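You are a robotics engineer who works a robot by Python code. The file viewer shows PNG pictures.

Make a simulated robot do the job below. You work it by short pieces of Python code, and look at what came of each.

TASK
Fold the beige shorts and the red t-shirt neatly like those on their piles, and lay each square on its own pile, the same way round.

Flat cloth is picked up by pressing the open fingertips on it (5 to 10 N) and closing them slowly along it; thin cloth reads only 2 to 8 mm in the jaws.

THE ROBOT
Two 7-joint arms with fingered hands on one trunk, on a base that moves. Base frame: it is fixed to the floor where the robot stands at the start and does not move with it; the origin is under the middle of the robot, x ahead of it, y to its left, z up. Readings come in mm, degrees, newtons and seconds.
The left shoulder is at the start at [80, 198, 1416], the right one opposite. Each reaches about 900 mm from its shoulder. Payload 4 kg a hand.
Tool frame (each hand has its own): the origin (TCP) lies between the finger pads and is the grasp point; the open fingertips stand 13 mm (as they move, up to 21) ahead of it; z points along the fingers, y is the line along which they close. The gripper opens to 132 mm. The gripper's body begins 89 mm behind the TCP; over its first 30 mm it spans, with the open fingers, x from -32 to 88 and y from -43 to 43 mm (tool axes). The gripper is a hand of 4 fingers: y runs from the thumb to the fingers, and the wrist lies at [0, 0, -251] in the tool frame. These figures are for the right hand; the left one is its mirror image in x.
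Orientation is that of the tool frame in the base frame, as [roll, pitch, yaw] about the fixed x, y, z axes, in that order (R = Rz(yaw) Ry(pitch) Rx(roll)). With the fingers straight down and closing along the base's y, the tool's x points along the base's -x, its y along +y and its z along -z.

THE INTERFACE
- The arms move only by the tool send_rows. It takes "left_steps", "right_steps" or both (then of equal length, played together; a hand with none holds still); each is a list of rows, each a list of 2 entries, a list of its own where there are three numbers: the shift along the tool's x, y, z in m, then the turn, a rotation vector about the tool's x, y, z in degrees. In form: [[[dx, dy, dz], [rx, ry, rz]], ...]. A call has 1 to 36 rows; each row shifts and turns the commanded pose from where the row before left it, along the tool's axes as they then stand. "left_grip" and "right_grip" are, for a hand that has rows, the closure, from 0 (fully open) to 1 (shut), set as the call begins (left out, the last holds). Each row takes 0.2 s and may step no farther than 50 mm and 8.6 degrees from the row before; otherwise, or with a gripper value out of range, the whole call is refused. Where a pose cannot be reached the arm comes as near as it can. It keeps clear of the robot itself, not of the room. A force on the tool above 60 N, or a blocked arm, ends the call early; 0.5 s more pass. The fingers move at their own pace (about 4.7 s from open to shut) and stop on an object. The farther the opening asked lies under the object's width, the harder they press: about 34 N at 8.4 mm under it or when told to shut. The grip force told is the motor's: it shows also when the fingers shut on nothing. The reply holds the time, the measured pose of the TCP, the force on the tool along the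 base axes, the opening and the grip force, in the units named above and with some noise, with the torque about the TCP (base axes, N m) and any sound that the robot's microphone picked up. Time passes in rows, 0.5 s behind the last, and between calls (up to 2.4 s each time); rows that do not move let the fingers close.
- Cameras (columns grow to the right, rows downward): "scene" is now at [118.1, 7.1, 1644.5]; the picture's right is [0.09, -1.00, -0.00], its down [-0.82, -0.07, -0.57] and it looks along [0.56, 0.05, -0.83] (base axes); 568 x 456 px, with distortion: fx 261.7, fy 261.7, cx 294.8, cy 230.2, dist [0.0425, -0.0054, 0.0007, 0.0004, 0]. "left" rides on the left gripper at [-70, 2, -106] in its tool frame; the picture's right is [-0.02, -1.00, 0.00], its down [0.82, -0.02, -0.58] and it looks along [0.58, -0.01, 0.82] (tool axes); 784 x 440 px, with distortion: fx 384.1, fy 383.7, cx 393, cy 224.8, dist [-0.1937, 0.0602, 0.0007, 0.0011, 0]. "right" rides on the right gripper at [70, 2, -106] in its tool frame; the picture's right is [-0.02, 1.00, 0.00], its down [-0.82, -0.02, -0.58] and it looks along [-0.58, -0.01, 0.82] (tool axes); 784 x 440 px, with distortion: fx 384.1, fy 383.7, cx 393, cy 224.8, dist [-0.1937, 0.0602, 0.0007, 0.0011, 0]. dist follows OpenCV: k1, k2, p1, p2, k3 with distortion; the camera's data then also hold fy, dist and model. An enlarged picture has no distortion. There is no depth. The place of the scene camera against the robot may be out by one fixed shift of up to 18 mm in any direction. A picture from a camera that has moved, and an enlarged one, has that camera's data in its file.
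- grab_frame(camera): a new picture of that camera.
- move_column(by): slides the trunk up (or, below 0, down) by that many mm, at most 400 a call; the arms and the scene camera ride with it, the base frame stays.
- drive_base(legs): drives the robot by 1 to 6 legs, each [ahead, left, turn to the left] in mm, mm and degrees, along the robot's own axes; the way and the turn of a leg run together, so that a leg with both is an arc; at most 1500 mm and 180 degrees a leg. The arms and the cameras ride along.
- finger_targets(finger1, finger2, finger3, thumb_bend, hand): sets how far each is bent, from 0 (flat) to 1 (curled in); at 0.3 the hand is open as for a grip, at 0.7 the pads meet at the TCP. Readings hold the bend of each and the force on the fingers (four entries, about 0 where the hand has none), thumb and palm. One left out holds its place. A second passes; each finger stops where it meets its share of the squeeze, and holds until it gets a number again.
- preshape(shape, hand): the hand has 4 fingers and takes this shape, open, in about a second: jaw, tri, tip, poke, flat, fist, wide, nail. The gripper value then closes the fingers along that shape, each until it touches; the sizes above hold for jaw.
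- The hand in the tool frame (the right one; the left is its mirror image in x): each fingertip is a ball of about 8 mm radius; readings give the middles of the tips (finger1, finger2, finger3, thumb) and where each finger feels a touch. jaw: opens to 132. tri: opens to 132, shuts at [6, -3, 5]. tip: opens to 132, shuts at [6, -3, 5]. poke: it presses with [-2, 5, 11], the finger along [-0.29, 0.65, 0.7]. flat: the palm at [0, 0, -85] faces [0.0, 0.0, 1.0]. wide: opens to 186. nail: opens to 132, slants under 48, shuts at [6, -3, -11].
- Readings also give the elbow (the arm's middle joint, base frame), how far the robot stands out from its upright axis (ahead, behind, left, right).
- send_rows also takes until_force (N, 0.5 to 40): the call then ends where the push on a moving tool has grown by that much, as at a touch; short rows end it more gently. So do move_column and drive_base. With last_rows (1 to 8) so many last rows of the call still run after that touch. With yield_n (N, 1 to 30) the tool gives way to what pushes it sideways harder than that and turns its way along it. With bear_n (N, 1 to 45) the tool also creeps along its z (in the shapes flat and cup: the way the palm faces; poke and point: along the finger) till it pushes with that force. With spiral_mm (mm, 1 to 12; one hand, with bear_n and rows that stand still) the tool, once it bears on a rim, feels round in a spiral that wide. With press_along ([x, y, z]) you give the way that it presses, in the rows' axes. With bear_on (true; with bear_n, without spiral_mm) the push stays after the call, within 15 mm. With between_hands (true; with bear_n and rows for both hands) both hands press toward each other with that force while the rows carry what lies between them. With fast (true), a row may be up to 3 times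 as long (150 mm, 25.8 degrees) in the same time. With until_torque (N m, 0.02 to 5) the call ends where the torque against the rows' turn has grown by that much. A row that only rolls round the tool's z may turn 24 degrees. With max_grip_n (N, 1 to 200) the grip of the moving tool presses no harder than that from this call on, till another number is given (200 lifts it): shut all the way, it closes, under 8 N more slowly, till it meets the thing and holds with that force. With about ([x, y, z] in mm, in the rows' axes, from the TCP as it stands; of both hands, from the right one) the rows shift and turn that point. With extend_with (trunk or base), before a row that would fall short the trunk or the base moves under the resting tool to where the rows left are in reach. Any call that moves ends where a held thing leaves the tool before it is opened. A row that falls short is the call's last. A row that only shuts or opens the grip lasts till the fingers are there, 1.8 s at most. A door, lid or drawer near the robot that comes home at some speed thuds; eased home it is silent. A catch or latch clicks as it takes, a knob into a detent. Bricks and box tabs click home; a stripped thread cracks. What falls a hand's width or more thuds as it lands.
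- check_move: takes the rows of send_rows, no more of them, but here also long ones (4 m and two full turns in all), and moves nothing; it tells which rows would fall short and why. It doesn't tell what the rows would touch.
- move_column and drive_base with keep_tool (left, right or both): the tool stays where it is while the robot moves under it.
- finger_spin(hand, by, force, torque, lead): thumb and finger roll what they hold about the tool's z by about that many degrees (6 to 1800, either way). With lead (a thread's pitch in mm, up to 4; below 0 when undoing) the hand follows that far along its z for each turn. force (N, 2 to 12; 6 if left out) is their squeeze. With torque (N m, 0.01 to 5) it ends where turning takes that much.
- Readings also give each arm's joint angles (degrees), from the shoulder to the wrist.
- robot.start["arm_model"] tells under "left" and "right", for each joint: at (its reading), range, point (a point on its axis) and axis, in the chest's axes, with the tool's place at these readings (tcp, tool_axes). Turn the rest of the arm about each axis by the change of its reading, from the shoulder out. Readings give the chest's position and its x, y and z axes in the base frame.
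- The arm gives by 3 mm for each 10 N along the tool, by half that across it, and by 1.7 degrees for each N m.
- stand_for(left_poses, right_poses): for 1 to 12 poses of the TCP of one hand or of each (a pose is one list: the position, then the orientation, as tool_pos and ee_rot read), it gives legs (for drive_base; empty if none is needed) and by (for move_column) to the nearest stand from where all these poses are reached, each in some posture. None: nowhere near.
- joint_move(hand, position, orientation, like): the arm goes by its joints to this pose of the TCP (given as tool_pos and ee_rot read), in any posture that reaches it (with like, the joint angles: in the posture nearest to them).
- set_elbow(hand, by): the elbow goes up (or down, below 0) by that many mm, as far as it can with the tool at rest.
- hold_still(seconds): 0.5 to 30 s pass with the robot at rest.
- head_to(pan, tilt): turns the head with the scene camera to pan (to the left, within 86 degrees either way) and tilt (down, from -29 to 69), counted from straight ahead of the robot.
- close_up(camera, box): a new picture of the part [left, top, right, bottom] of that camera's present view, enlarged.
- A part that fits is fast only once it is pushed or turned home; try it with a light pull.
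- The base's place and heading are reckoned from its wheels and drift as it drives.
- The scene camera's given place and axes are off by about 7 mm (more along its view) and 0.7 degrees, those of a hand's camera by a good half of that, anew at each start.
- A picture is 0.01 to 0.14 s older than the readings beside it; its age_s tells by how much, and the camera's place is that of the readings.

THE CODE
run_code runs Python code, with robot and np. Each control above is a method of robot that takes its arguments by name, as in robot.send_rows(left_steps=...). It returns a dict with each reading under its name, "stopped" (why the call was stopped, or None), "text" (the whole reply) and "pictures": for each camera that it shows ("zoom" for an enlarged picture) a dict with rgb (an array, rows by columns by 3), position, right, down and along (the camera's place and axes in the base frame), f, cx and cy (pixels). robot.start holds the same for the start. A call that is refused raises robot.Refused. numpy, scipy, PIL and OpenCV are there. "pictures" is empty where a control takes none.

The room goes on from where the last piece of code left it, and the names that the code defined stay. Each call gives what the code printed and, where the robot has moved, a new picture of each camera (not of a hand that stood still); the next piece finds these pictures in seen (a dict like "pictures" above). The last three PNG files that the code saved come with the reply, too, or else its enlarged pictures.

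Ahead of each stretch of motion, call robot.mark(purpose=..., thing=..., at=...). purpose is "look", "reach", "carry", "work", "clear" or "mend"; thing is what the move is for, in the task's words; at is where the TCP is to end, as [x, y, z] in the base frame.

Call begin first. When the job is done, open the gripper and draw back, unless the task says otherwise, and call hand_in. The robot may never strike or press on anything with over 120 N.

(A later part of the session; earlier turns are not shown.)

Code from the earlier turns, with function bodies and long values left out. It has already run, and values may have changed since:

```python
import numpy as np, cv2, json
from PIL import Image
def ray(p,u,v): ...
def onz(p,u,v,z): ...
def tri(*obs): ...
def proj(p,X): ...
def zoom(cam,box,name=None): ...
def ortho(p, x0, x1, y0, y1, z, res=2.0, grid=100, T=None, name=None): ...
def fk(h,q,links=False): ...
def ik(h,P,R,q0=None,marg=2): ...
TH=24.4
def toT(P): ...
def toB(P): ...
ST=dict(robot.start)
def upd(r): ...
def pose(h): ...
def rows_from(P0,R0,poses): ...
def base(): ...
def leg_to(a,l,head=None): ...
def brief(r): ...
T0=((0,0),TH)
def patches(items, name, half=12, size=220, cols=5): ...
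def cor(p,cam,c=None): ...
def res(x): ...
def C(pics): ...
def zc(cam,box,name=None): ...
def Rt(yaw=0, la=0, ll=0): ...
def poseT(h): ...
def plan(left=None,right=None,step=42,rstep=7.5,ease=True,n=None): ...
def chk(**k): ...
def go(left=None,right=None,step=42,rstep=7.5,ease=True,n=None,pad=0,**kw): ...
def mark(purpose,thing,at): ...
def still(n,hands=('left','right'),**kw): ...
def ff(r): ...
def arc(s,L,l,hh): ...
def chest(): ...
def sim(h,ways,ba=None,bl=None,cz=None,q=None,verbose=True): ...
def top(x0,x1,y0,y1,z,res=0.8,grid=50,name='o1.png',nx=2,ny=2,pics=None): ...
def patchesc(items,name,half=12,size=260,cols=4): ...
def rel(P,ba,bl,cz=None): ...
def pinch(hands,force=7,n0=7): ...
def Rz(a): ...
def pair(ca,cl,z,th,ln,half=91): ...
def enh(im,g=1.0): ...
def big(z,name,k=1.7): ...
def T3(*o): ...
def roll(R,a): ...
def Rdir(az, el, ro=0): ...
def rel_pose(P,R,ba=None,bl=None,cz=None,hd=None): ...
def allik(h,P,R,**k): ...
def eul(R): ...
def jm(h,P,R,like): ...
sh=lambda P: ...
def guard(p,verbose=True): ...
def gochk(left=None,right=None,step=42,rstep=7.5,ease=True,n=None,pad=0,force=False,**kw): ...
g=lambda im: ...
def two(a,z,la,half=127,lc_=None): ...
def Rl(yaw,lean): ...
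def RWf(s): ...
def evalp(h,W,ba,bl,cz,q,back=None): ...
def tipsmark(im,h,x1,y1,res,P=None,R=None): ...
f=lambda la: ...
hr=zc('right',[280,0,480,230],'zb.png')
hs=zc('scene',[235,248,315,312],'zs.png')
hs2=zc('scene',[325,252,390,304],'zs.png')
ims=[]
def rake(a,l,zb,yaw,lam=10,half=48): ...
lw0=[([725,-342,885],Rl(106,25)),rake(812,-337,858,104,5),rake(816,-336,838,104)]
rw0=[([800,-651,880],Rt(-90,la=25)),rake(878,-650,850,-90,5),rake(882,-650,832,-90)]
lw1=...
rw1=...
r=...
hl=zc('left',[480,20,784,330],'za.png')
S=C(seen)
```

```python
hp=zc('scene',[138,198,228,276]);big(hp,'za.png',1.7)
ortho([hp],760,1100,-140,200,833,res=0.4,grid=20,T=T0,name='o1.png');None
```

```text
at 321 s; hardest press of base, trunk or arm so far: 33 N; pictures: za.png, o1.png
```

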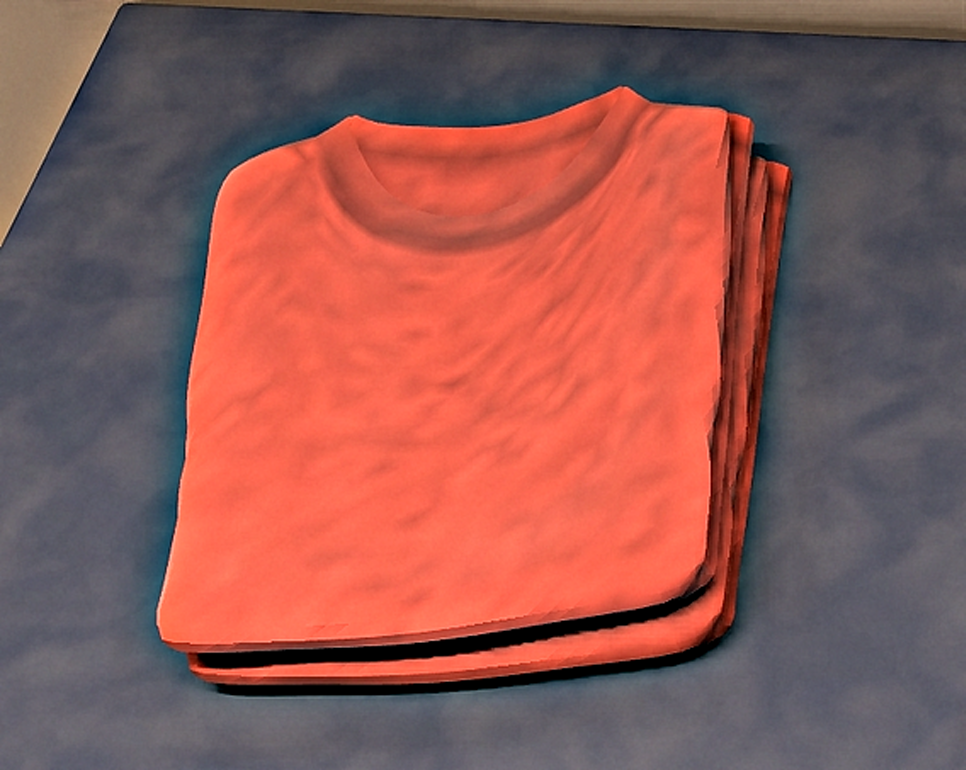

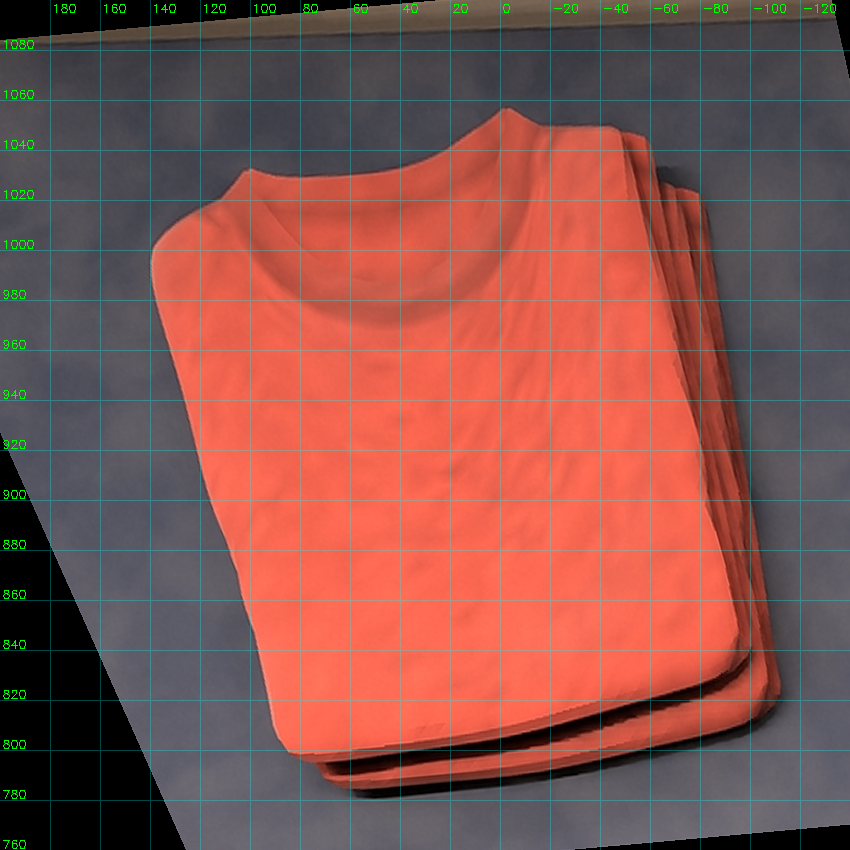

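```python
lw=[([650,-260,925],Rt(140,la=-5)),([660,-90,940],Rt(180))]
rw=[([748,-470,905],Rt(-45,la=-4)),([772,-276,872],Rt(0))]
sim('left',lw);sim('right',rw)
XW=[([772,-276,820],Rt(0)),([772,-310,890],Rt(0)),([772,-380,955],Rt(0,ll=5)),([772,-450,975],Rt(0,ll=17)),([774,-550,925],Rt(0,ll=36)),([775,-620,860],Rt(0,ll=55))]
print(evalp('right',rw+XW,306,-440,1416,np.array(ST['right_joint angles']))[:4])
mark('reach','red t-shirt',rw[-1][0])
r=gochk(left=lw,right=rw,left_grip=0.5,right_grip=0.58)
S=C(seen)
a=tipsmark(ortho([S['right']],660,900,-400,-160,815,res=0.35,grid=20,T=T0),'right',900,-160,0.35);Image.fromarray(a).save('o2.png')
pp=top(600,1000,-780,-120,815,res=0.7)
```

```text
left [ 650 -260  925] err 0.0 q [  -4.  -37.   54.   88.   56. -142.  -71.] j3,j4,wrist [ 286. -235. 1283.] [ 368. -240. 1133.] [ 672. -260. 1175.]
left [660 -90 940] err 0.0 q [  29.  -31.   54.   85.   53. -138.  -67.] j3,j4,wrist [ 311. -284. 1273.] [ 397. -236. 1132.] [ 660.  -90. 1191.]
right [ 748 -470  905] err 0.0 q [ -24.  -12.   56.   52.   45. -125.   23.] j3,j4,wrist [ 353. -651. 1253.] [ 484. -593. 1157.] [ 765. -470. 1156.]
right [ 772 -276  872] err 0.0 q [ -43.   26.   25.   33.   32. -102.  -15.] j3,j4,wrist [ 441. -585. 1266.] [ 553. -481. 1189.] [ 772. -276. 1123.]
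(0.0, 24, 121, 1004)
t=324.6 stopped=None
left: T=[660.8 -89.7 940.1] rot=[180.0, 0.0, 24.2] F=[0.0, -2.2, -0.2] w=65.8 gf=0.0 q=[29.2, -31.2, 53.3, 86.9, 53.7, -139.8, -65.4]
right: T=[ 771.4 -274.4  870.8] rot=[-179.8, 0.0, -155.7] F=[1.1, -1.0, 0.9] w=54.9 gf=0.1 q=[-43.5, 25.1, 27.5, 31.9, 31.5, -102.0, -14.9]
base T=[ 306.4 -439.8] hd=24.1 chest z=1413.6
left joints allow a turn about the tool's z of: [120.0, -130.0]
right joints allow a turn about the tool's z of: [190.0, -160.0]
hardest press of base, trunk or arm so far: 33 N
stops so far: 2
at 325 s; hardest press of base, trunk or arm so far: 33 N; pictures: scene, right, left, o2.png, o1.png
```

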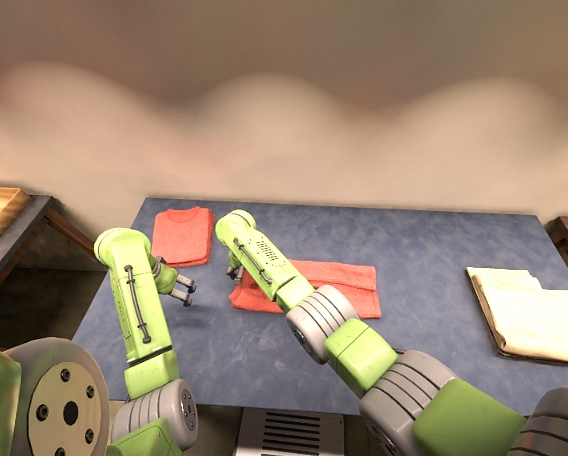

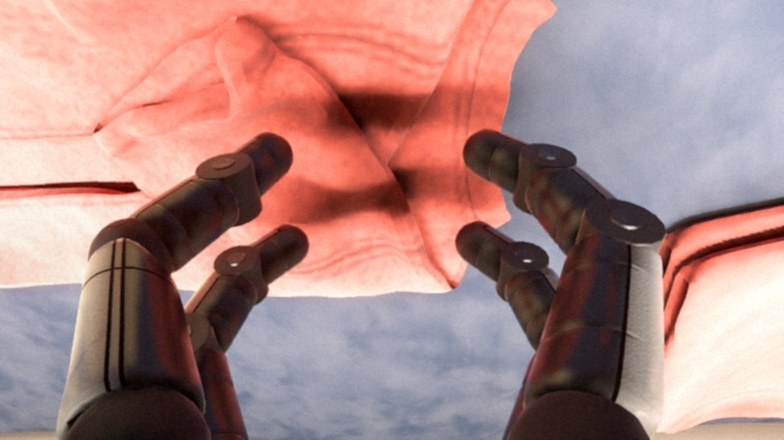

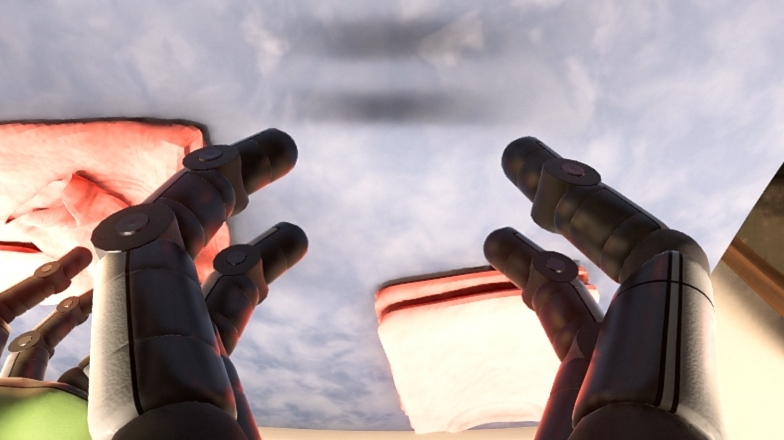

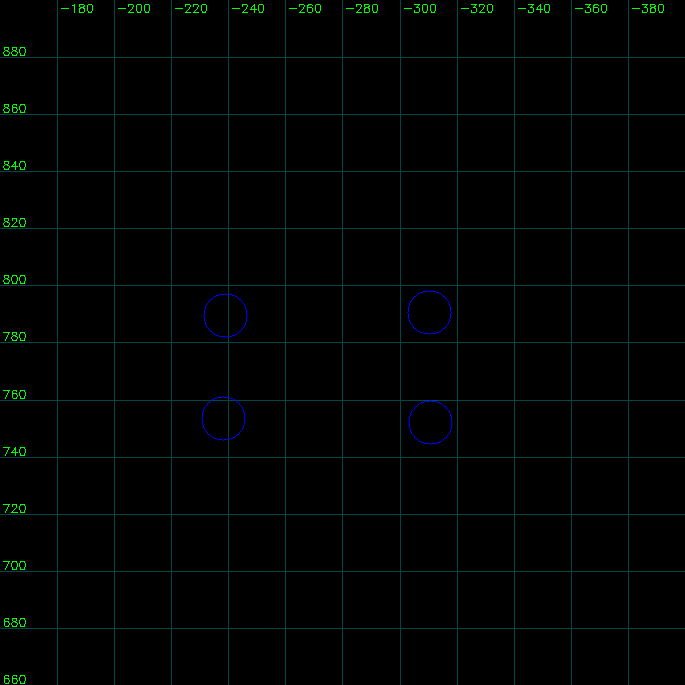

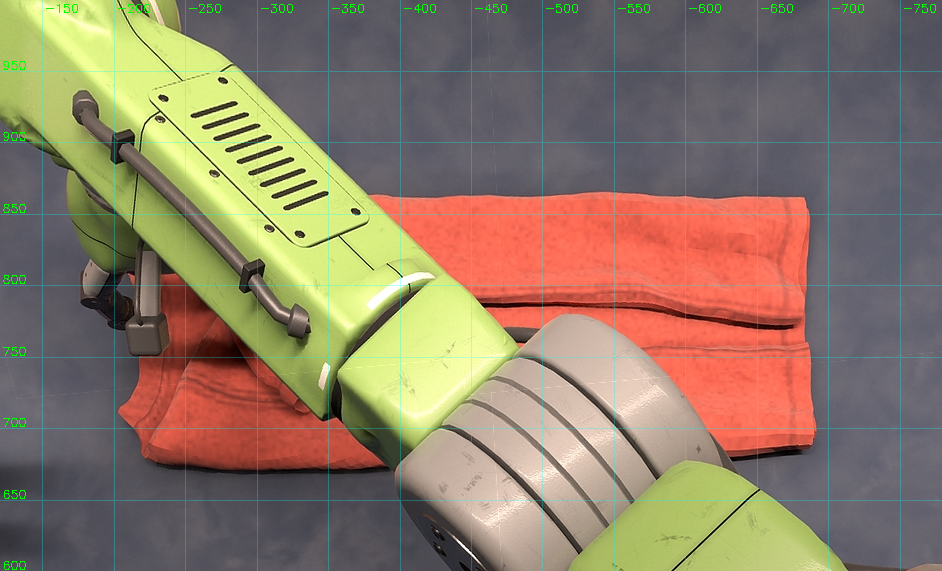

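```python
S=C(seen)
hr=zc('right',[60,0,600,304])
a=tipsmark(ortho([S['right'],hr],660,900,-420,-180,815,res=0.35,grid=20,T=T0),'right',900,-180,0.35);Image.fromarray(a).save('o2.png')
```

```text
at 325 s; hardest press of base, trunk or arm so far: 33 N; pictures: o2.png
```

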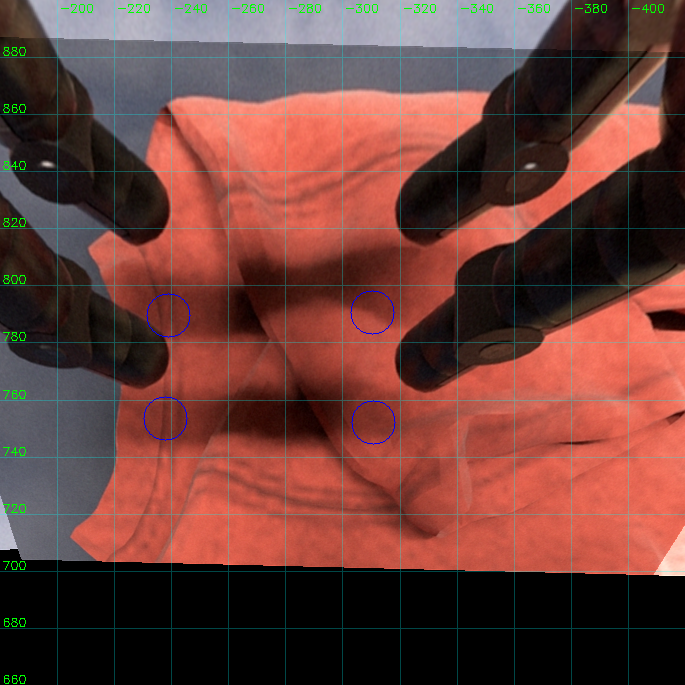

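```python
mark('reach','red t-shirt',[770,-275,818])
r=gochk(right=[([770,-275,823],Rt(0,ll=-4))],step=20)
r=still(8,('right',),bear_n=7)
if r['right_contact_force'][2]<4.5: r=still(5,('right',),bear_n=7)
P,R=poseT('right')
r=go(right=[(P+[0,-21,0],None)],n=11,ease=False,pad=1,right_grip=1,bear_n=7)
if r['right_gripper_force']<20: r=still(2,('right',))
_=zc('right',[200,20,600,310],'za.png')
```

```text
t=326.5 stopped=None
left: T=[661.  -89.4 939.9] rot=[180.0, 0.0, 24.2] F=[0.1, -2.2, -0.2] w=65.8 gf=0.1 q=[29.2, -31.2, 53.2, 86.8, 53.7, -139.7, -65.4]
right: T=[ 770.5 -276.   824.2] rot=[-176.3, -0.1, -155.3] F=[0.6, -0.2, 0.6] w=54.9 gf=0.1 q=[-44.6, 38.1, 11.8, 22.9, 23.8, -89.8, -18.7]
base T=[ 306.4 -439.8] hd=24.1 chest z=1413.6
right joints allow a turn about the tool's z of: [190.0, -150.0]
hardest press of base, trunk or arm so far: 33 N
stops so far: 2
t=328.4 stopped=None
left: T=[660.5 -89.7 940.2] rot=[180.0, 0.0, 24.2] F=[0.1, -2.2, -0.1] w=65.8 gf=0.1 q=[29.2, -31.1, 53.2, 86.7, 53.7, -139.7, -65.4]
right: T=[ 771.3 -275.5  817.5] rot=[-176.0, 0.1, -155.2] F=[-1.1, -2.6, 7.6] w=55.9 gf=0.0 q=[-44.7, 41.9, 7.3, 21.0, 22.1, -86.5, -19.7]
base T=[ 306.4 -439.8] hd=24.1 chest z=1413.7
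right joints allow a turn about the tool's z of: [190.0, -150.0]
hardest press of base, trunk or arm so far: 33 N
stops so far: 2
t=331.3 stopped=None
left: T=[660.4 -89.5 940.2] rot=[180.0, 0.0, 24.2] F=[0.1, -2.1, -0.6] w=65.8 gf=0.1 q=[29.2, -31.1, 53.2, 86.7, 53.7, -139.7, -65.4]
right: T=[ 771.7 -295.5  819.1] rot=[-175.9, 0.2, -155.3] F=[-0.7, 0.7, 7.2] w=4.7 gf=24.6 q=[-43.2, 32.8, 15.7, 25.6, 24.0, -91.6, -19.4]
base T=[ 306.4 -439.8] hd=24.1 chest z=1413.7
right joints allow a turn about the tool's z of: [190.0, -150.0]
hardest press of base, trunk or arm so far: 33 N
stops so far: 2
at 332 s; hardest press of base, trunk or arm so far: 33 N; pictures: scene, right, za.png
```

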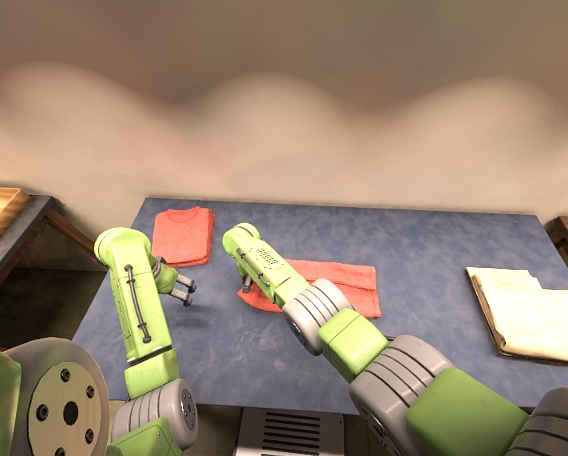

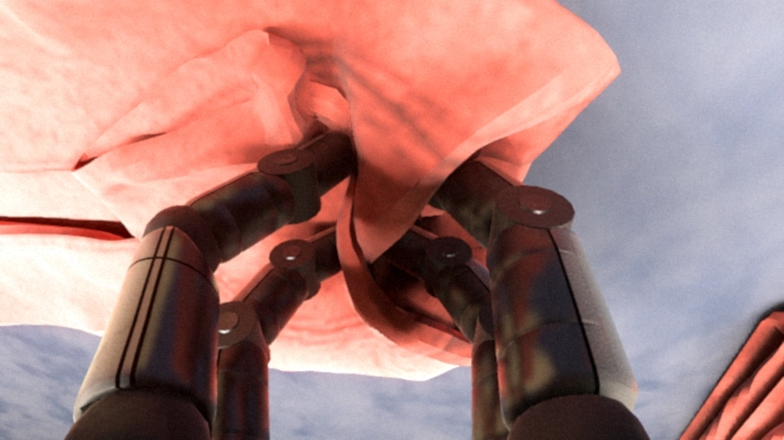

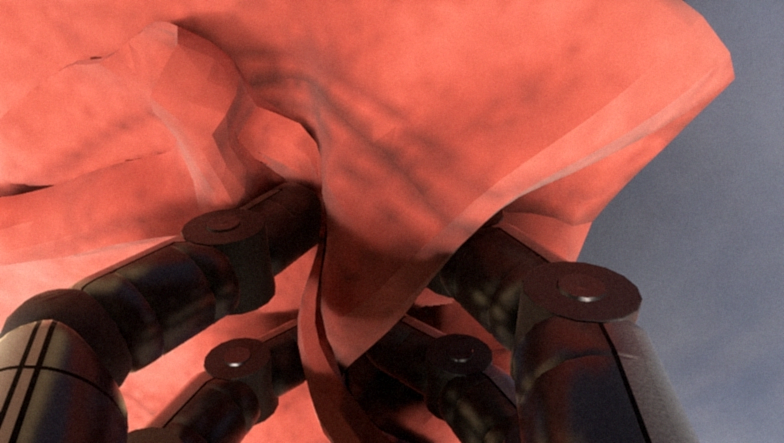

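```python
mark('work','red t-shirt',[771,-600,866])
r=gochk(right=[([771,-303,850],Rt(0,ll=0)),([771,-340,897],Rt(0,ll=10))],step=18,rstep=5)
_=zc('right',[150,0,700,310],'za.png')
_=zc('left',[0,100,300,400],'zb.png')
```

```text
t=334.4 stopped=None
left: T=[660.8 -89.7 940.1] rot=[180.0, 0.0, 24.2] F=[0.1, -1.4, -0.8] w=65.8 gf=0.1 q=[29.3, -31.1, 53.2, 86.7, 53.8, -139.7, -65.5]
right: T=[ 769.5 -342.4  892.4] rot=[170.1, -0.3, -155.6] F=[0.2, 1.3, -1.2] w=6.2 gf=34.0 q=[-33.4, 1.7, 44.0, 48.5, 42.9, -108.0, -22.1]
base T=[ 306.4 -439.8] hd=24.0 chest z=1413.6
right joints allow a turn about the tool's z of: [200.0, -150.0]
hardest press of base, trunk or arm so far: 33 N
stops so far: 2
at 335 s; hardest press of base, trunk or arm so far: 33 N; pictures: scene, right, za.png, zb.png
```

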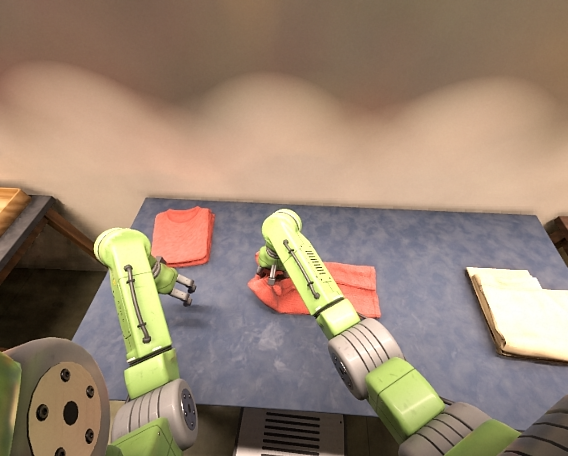

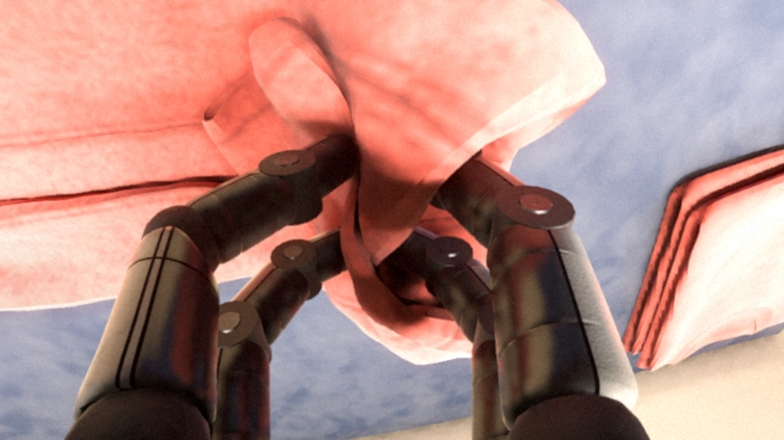

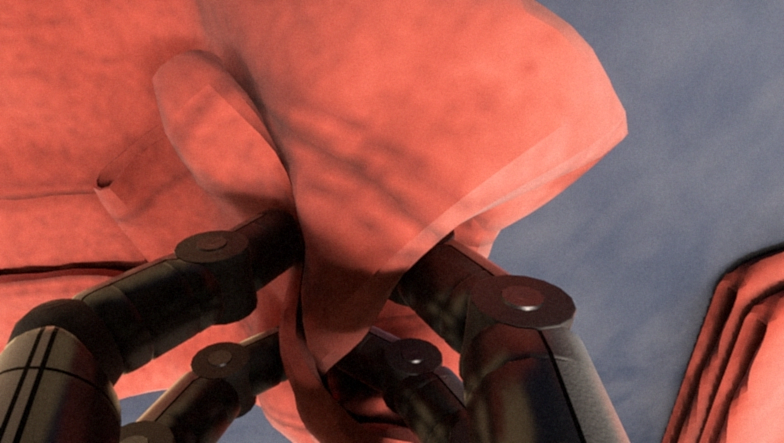

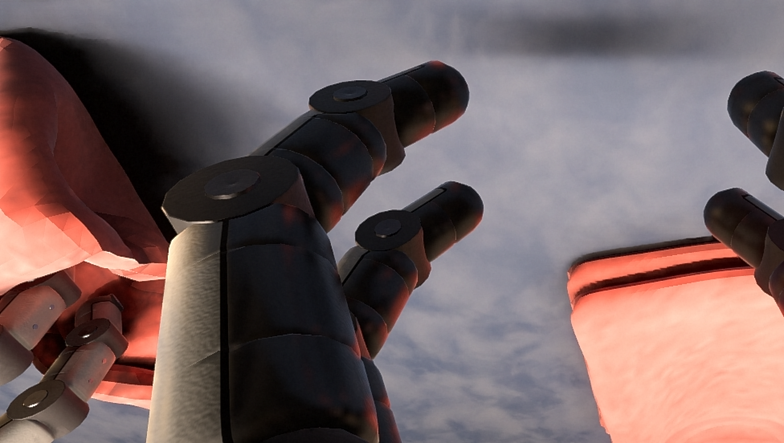

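```python
r=gochk(right=[([771,-385,920],Rt(0,ll=18)),([772,-445,930],Rt(0,ll=28)),([773,-535,910],Rt(0,ll=45)),([773,-596,870],Rt(0,ll=58))],step=22,rstep=5)
pp=top(600,950,-780,-330,825,res=0.5)
_=zc('right',[150,0,700,310],'za.png')
```

```text
t=337.9 stopped=None
left: T=[660.5 -90.4 940.4] rot=[180.0, 0.0, 24.2] F=[0.6, -2.0, -1.3] w=65.8 gf=0.1 q=[29.3, -31.1, 53.2, 86.8, 53.7, -139.7, -65.5]
right: T=[ 772.8 -596.4  869.2] rot=[121.9, 0.3, -155.6] F=[0.9, 3.4, 1.0] w=6.5 gf=34.2 q=[24.0, 5.2, 31.0, 35.6, 94.8, -123.6, -75.8]
base T=[ 306.4 -439.8] hd=24.0 chest z=1413.6
right joints allow a turn about the tool's z of: [260.0, -100.0]
hardest press of base, trunk or arm so far: 33 N
stops so far: 2
at 338 s; hardest press of base, trunk or arm so far: 33 N; pictures: scene, right, o1.png, za.png
```

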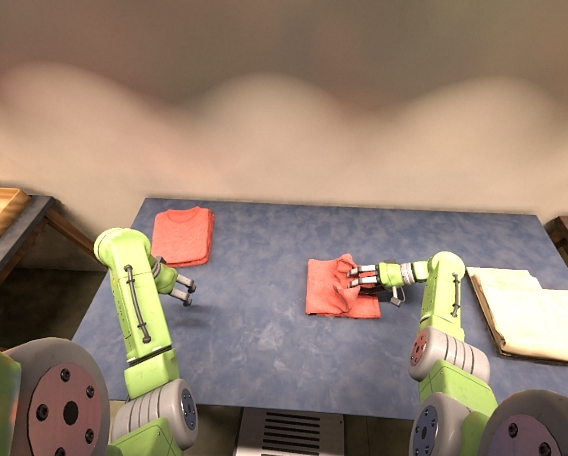

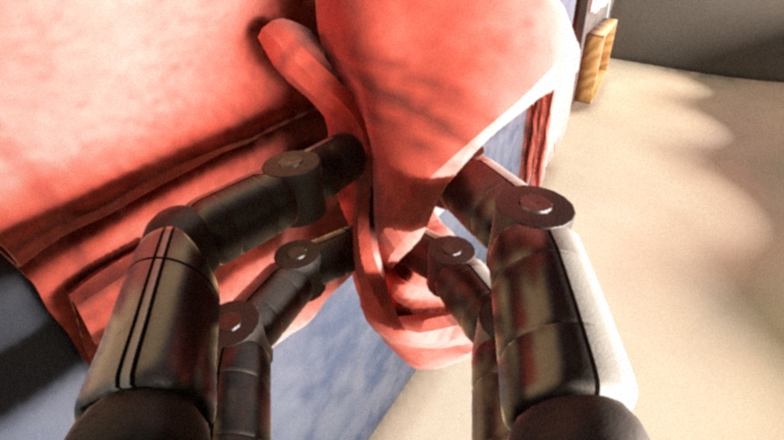

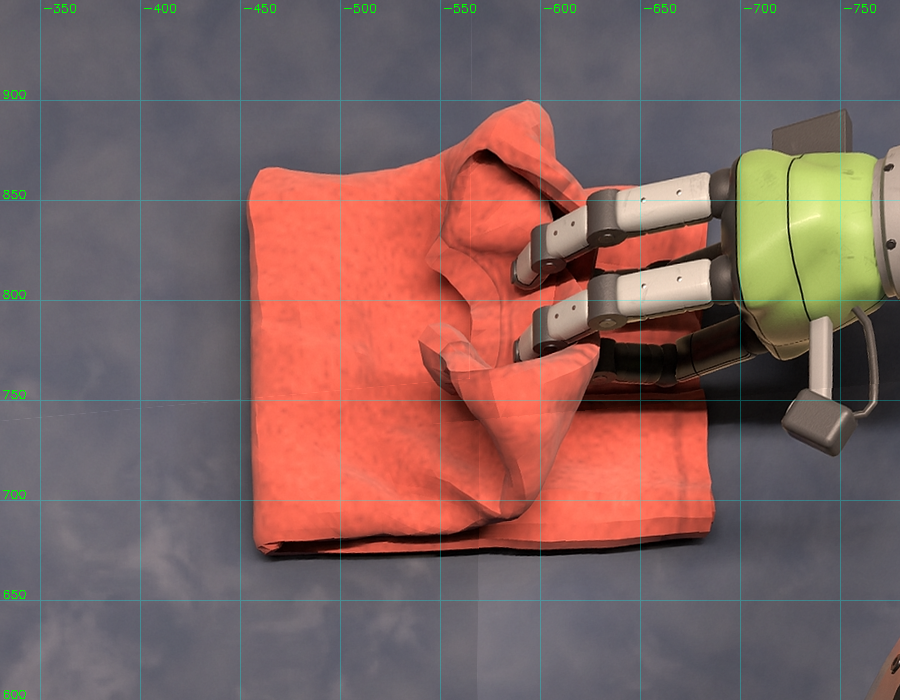

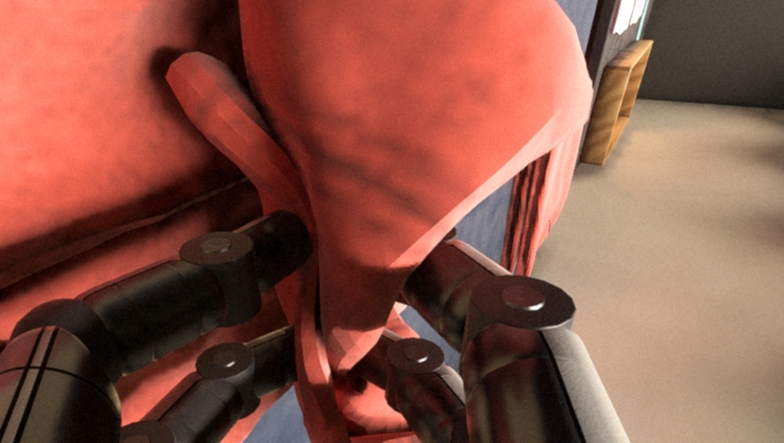

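```python
mark('clear','red t-shirt',[773,-715,905])
r=gochk(right=[([773,-604,884],None)],n=8,ease=False,pad=1,right_grip=0.56)
r=gochk(right=[([773,-660,888],None),([773,-725,905],Rt(0,ll=52))],step=18)
pp=top(600,950,-780,-330,825,res=0.5)
_=zc('right',[150,0,700,310],'za.png')
```

```text
t=341.1 stopped=None
left: T=[660.9 -90.6 940.4] rot=[-179.9, 0.0, 24.2] F=[0.4, -1.9, -1.2] w=65.8 gf=0.0 q=[29.3, -31.1, 53.2, 86.7, 53.7, -139.7, -65.5]
right: T=[ 772.9 -604.1  884.2] rot=[122.0, 0.2, -155.6] F=[1.0, 2.7, 0.4] w=57.5 gf=0.1 q=[24.9, 3.3, 34.6, 36.3, 96.8, -127.0, -72.3]
base T=[ 306.4 -439.8] hd=24.0 chest z=1413.6
right joints allow a turn about the tool's z of: [260.0, -110.0]
hardest press of base, trunk or arm so far: 33 N
stops so far: 2
t=343.3 stopped=None
left: T=[660.9 -91.1 940.5] rot=[-179.9, 0.0, 24.2] F=[0.4, -2.0, -1.2] w=65.8 gf=0.1 q=[29.3, -31.1, 53.2, 86.7, 53.8, -139.7, -65.5]
right: T=[ 772.6 -725.5  904. ] rot=[127.5, -0.3, -155.8] F=[0.5, 1.9, 0.4] w=57.5 gf=0.0 q=[36.6, 15.1, 33.3, 27.6, 94.9, -138.7, -71.8]
base T=[ 306.4 -439.8] hd=24.0 chest z=1413.6
right joints allow a turn about the tool's z of: [250.0, -110.0]
hardest press of base, trunk or arm so far: 33 N
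stops so far: 2
at 343 s; hardest press of base, trunk or arm so far: 33 N; pictures: scene, right, o1.png, za.png
```

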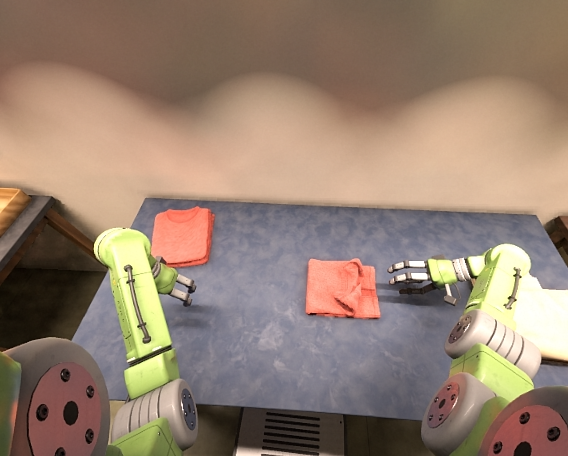

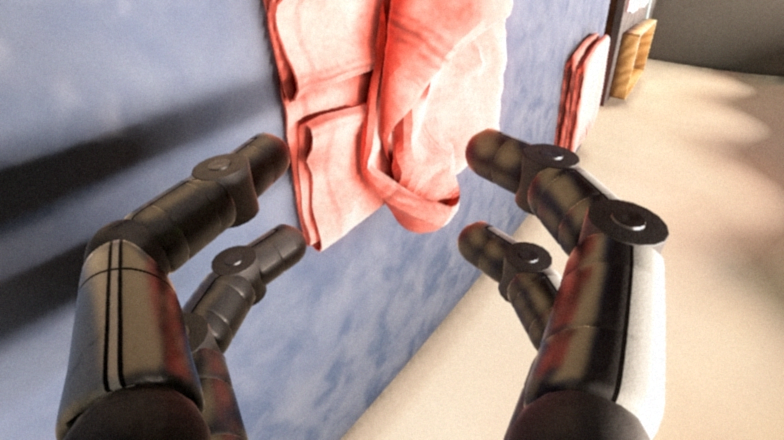

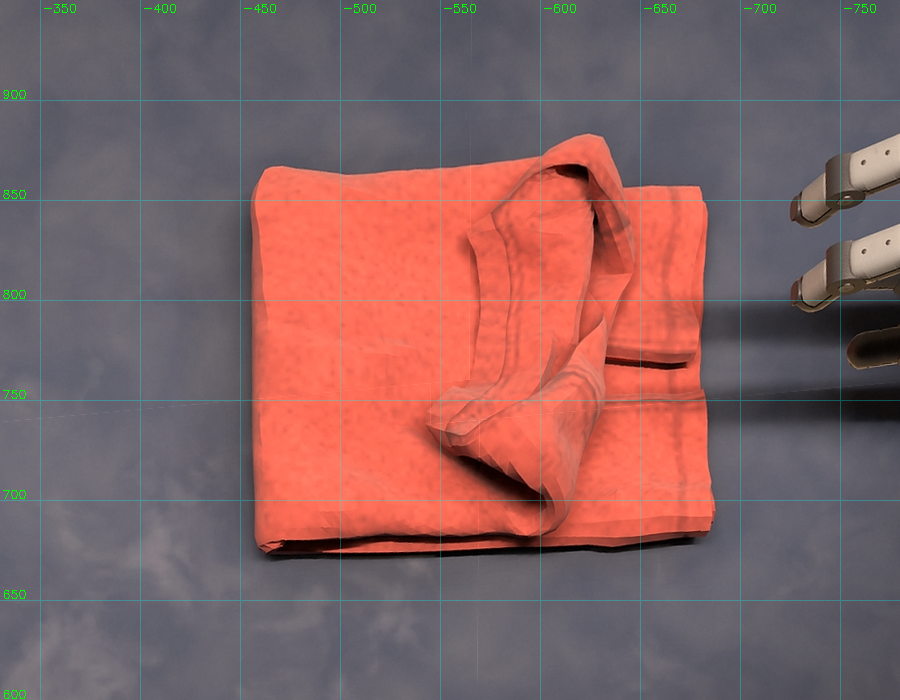

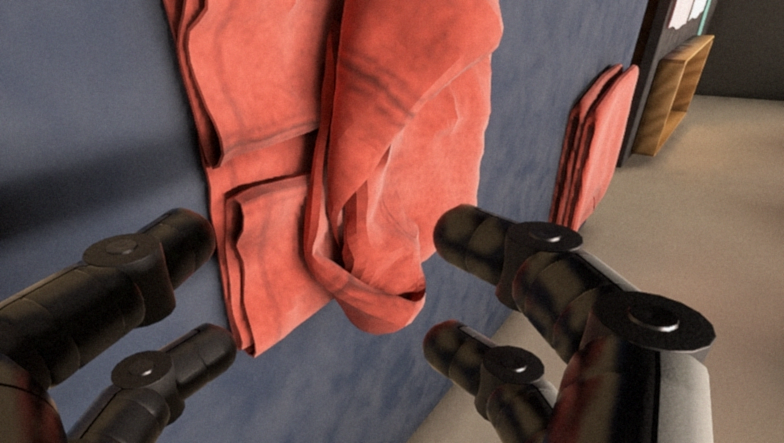

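```python
hr=zc('right',[300,0,560,250]);big(hr,'za.png',1.5)
hs=zc('scene',[298,250,388,324]);big(hs,'zs.png',1.6)
ims=[]
for z in(825,838,851):
    ims.append(np.vstack([ortho([hr],660,900,-700,-440,z,res=0.55,grid=20,T=T0),ortho([hs],660,900,-700,-440,z,res=0.55,grid=20,T=T0)]))
Image.fromarray(np.hstack(ims)).save('o1.png')
```

```text
at 343 s; hardest press of base, trunk or arm so far: 33 N; pictures: za.png, zs.png, o1.png
```

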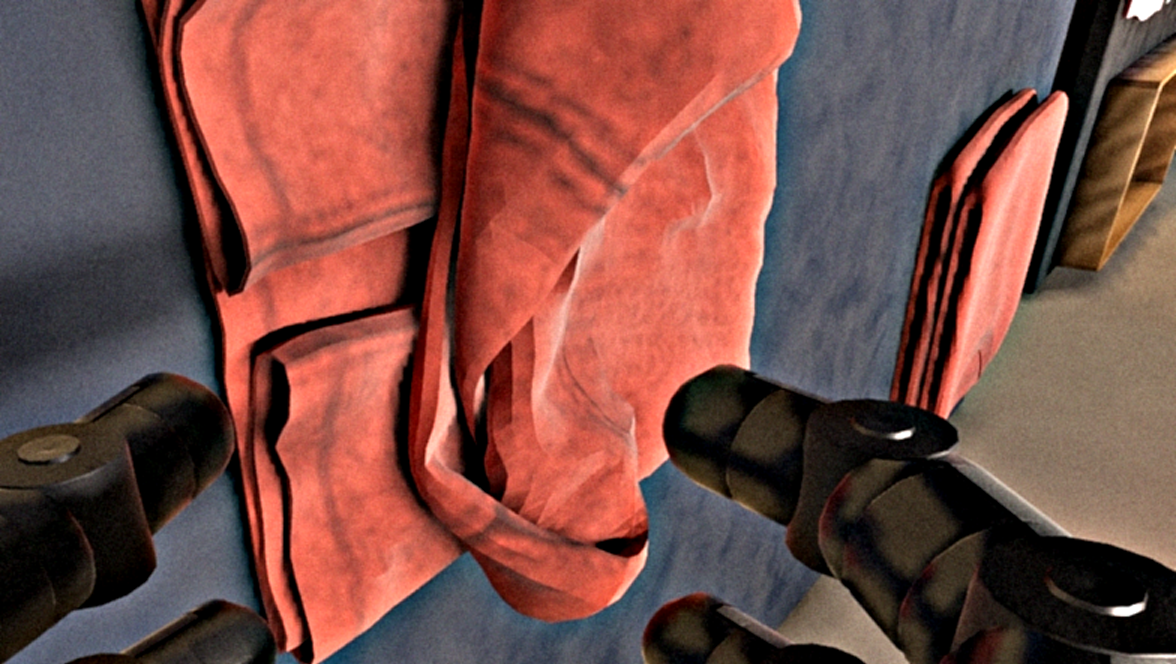

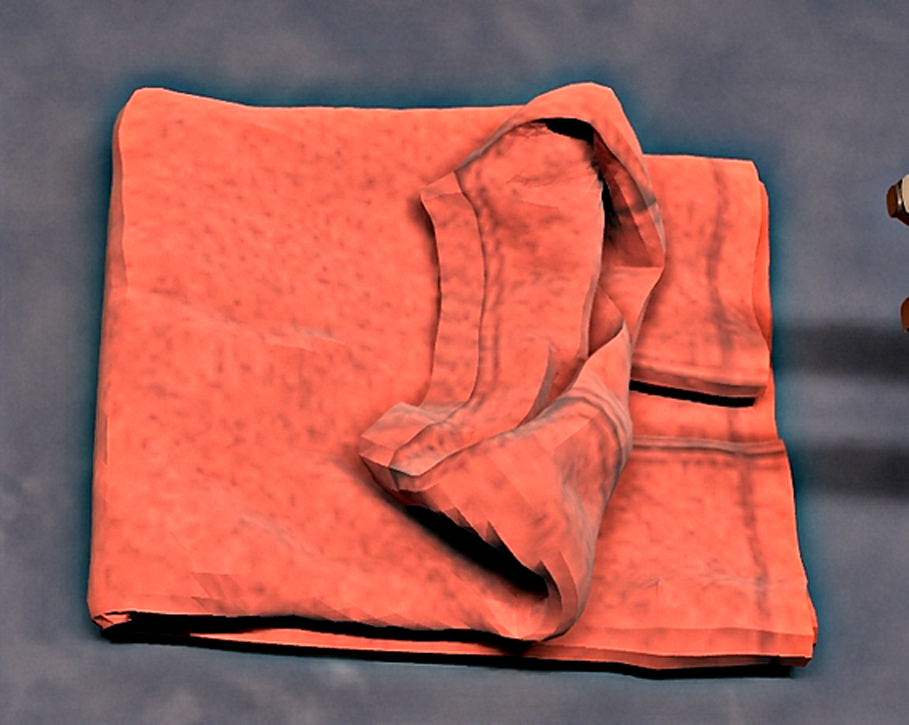

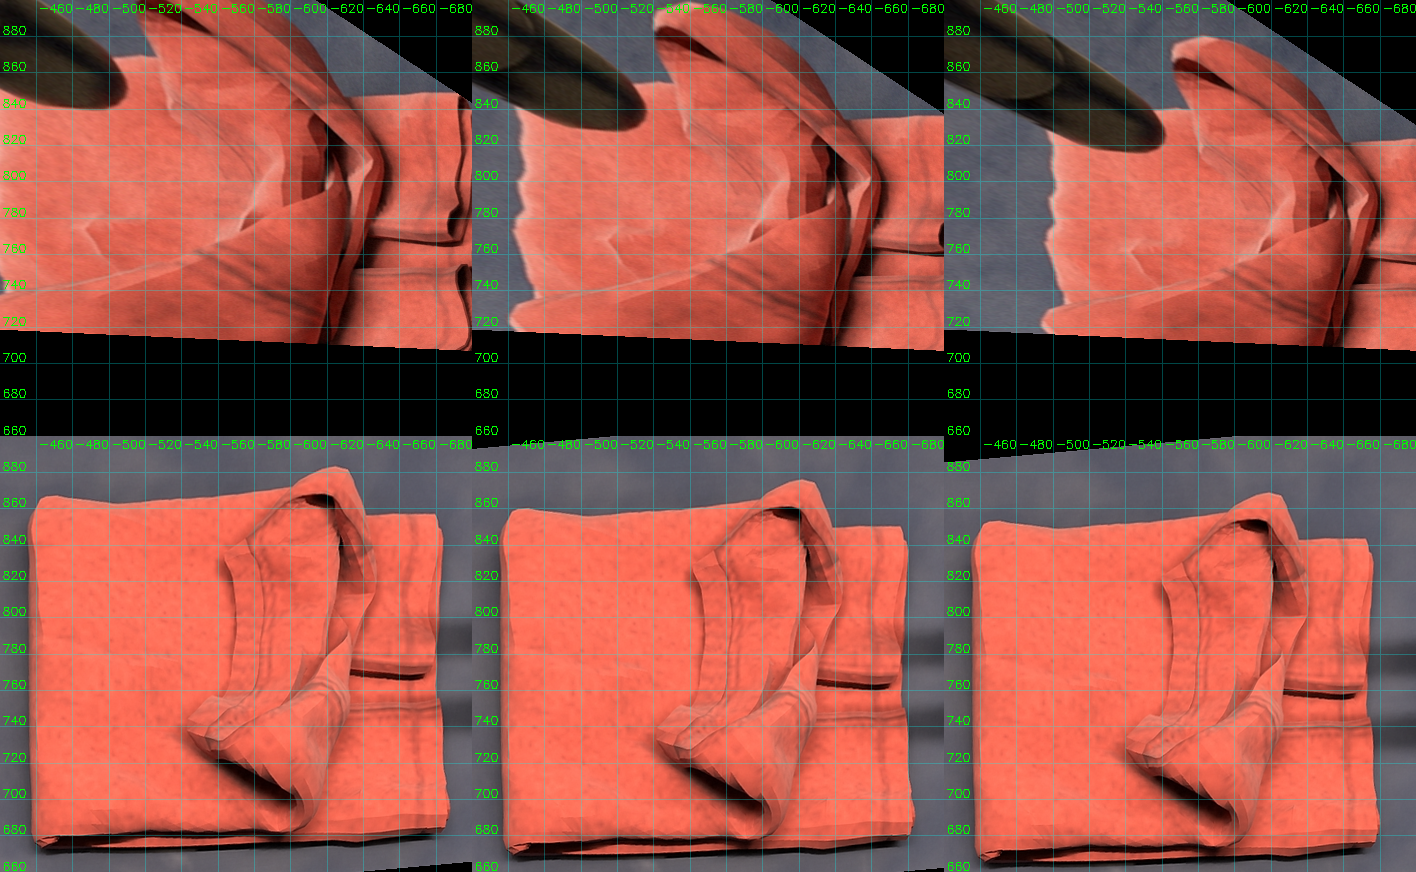

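```python
Rr=Rt(-90,ll=10)
def rk2(l,zb,a=770): return ([a,l+17.7-0.9,zb+8+3.1+4.9],Rr)
w0=[([772,-610,915],Rt(-45,ll=28)),([770,-510,900],Rt(-85,ll=12)),rk2(-517,850)]
w1=[rk2(-520,832),rk2(-560,830),rk2(-620,829),rk2(-680,829),rk2(-705,833),rk2(-725,875)]
sim('right',w0+w1)
mark('reach','red t-shirt',w0[-1][0])
r=gochk(right=w0,step=30,rstep=7.5,right_grip=0.49)
if r and r['stopped'] is None:
    mark('work','red t-shirt',w1[3][0])
    r=gochk(right=w1[:3],step=14)
S={'right':cor(robot.grab_frame(camera='right')['pictures']['right'],'right')}
pp=top(600,950,-780,-330,830,res=0.5)
```

```text
right [ 772 -610  915] err 0.0 q [  13.  -17.   58.   53.   71. -124.  -12.] j3,j4,wrist [ 339. -626. 1253.] [ 473. -657. 1151.] [ 772. -728. 1137.]
right [ 770 -510  900] err 0.0 q [ -11.  -20.   63.   52.   49. -113.   44.] j3,j4,wrist [ 330. -648. 1256.] [ 469. -621. 1158.] [ 770. -562. 1146.]
right [ 770. -500.  866.] err 0.0 q [ -14.  -17.   58.   49.   43. -106.   47.] j3,j4,wrist [ 340. -648. 1253.] [ 474. -616. 1150.] [ 770. -544. 1114.]
right [ 770. -503.  848.] err 0.0 q [ -13.  -15.   55.   48.   42. -103.   45.] j3,j4,wrist [ 344. -647. 1252.] [ 475. -616. 1145.] [ 770. -547. 1096.]
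right [ 770. -543.  846.] err 0.0 q [  -8.  -17.   55.   49.   43. -104.   40.] j3,j4,wrist [ 338. -643. 1253.] [ 469. -626. 1143.] [ 770. -587. 1094.]
right [ 770. -603.  845.] err 0.0 q [   1.  -17.   55.   50.   44. -106.   32.] j3,j4,wrist [ 336. -635. 1254.] [ 467. -639. 1142.] [ 770. -647. 1093.]
right [ 770. -663.  845.] err 0.0 q [  10.  -16.   54.   49.   45. -108.   24.] j3,j4,wrist [ 342. -629. 1252.] [ 472. -652. 1142.] [ 770. -707. 1093.]
right [ 770. -688.  849.] err 0.0 q [  14.  -15.   54.   49.   45. -110.   21.] j3,j4,wrist [ 345. -627. 1251.] [ 475. -659. 1143.] [ 770. -732. 1097.]
right [ 770. -708.  891.] err 0.0 q [  16.  -17.   61.   50.   50. -119.   24.] j3,j4,wrist [ 340. -623. 1253.] [ 476. -664. 1156.] [ 770. -752. 1139.]
t=346.7 stopped=None
left: T=[661.1 -90.  940.1] rot=[180.0, 0.0, 24.2] F=[0.0, -1.6, -1.0] w=65.8 gf=0.1 q=[29.3, -31.0, 53.1, 86.7, 53.6, -139.6, -65.6]
right: T=[ 769.7 -499.2  865.5] rot=[179.8, -9.6, 114.4] F=[-0.3, 0.5, 0.5] w=66.8 gf=0.1 q=[-14.2, -18.6, 62.4, 44.6, 41.7, -103.7, 46.0]
base T=[ 306.4 -439.8] hd=24.0 chest z=1414.2
right joints allow a turn about the tool's z of: [130.0, -220.0]
hardest press of base, trunk or arm so far: 33 N
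stops so far: 2
t=349.0 stopped=None
left: T=[660.8 -90.3 940.3] rot=[180.0, 0.0, 24.2] F=[-0.1, -1.1, -0.9] w=65.8 gf=0.1 q=[29.2, -31.0, 53.1, 86.7, 53.6, -139.6, -65.6]
right: T=[ 770.4 -604.2  844.8] rot=[179.9, -10.1, 114.5] F=[-0.2, 0.4, -0.2] w=66.8 gf=0.1 q=[1.6, -19.2, 59.8, 45.1, 42.8, -103.9, 29.9]
base T=[ 306.4 -439.8] hd=24.0 chest z=1414.2
right joints allow a turn about the tool's z of: [150.0, -210.0]
hardest press of base, trunk or arm so far: 33 N
stops so far: 2
at 349 s; hardest press of base, trunk or arm so far: 33 N; pictures: scene, right, o1.png
```

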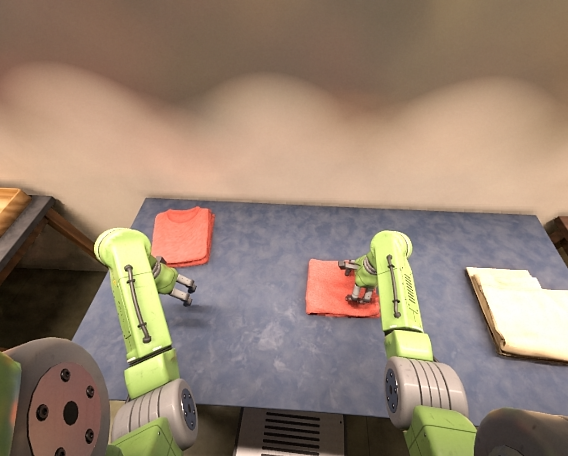

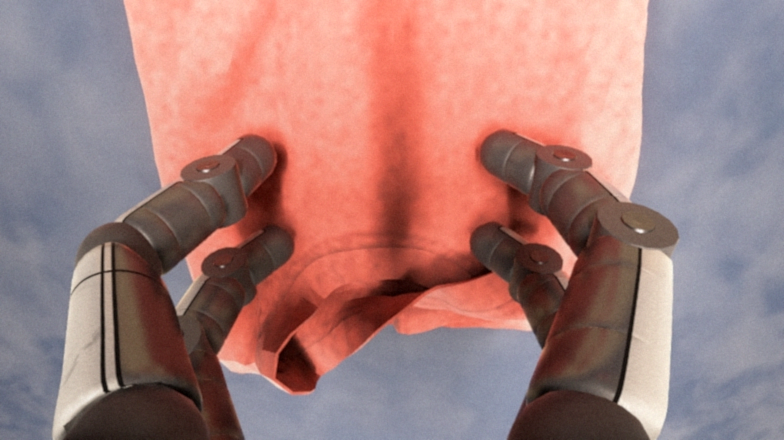

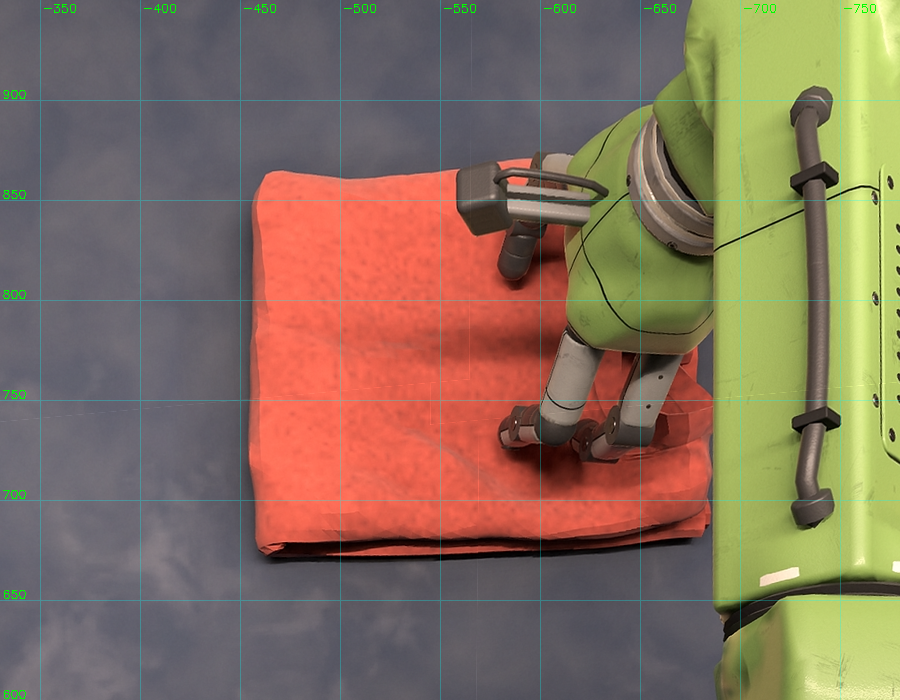

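```python
r=gochk(right=[rk2(-660,828),rk2(-700,828),rk2(-722,836),rk2(-760,880),([740,-800,930],Rt(-90,ll=14))],step=16)
pp=top(600,950,-780,-330,830,res=0.5)
hs=zc('scene',[298,250,394,326]);big(hs,'zs.png',1.6)
```

```text
t=352.8 stopped=None
left: T=[660.8 -90.8 940.5] rot=[-179.9, 0.0, 24.2] F=[-0.7, -0.8, -0.7] w=65.8 gf=0.1 q=[29.2, -31.1, 53.4, 86.7, 53.9, -140.0, -65.3]
right: T=[ 740.5 -800.1  929.7] rot=[179.9, -14.2, 114.4] F=[1.6, 2.4, 1.1] w=66.8 gf=0.1 q=[32.3, -15.9, 69.7, 41.6, 58.6, -128.8, 15.6]
base T=[ 306.4 -439.8] hd=24.1 chest z=1412.6
right joints allow a turn about the tool's z of: [170.0, -210.0]
hardest press of base, trunk or arm so far: 33 N
stops so far: 2
at 353 s; hardest press of base, trunk or arm so far: 33 N; pictures: scene, right, o1.png, zs.png
```

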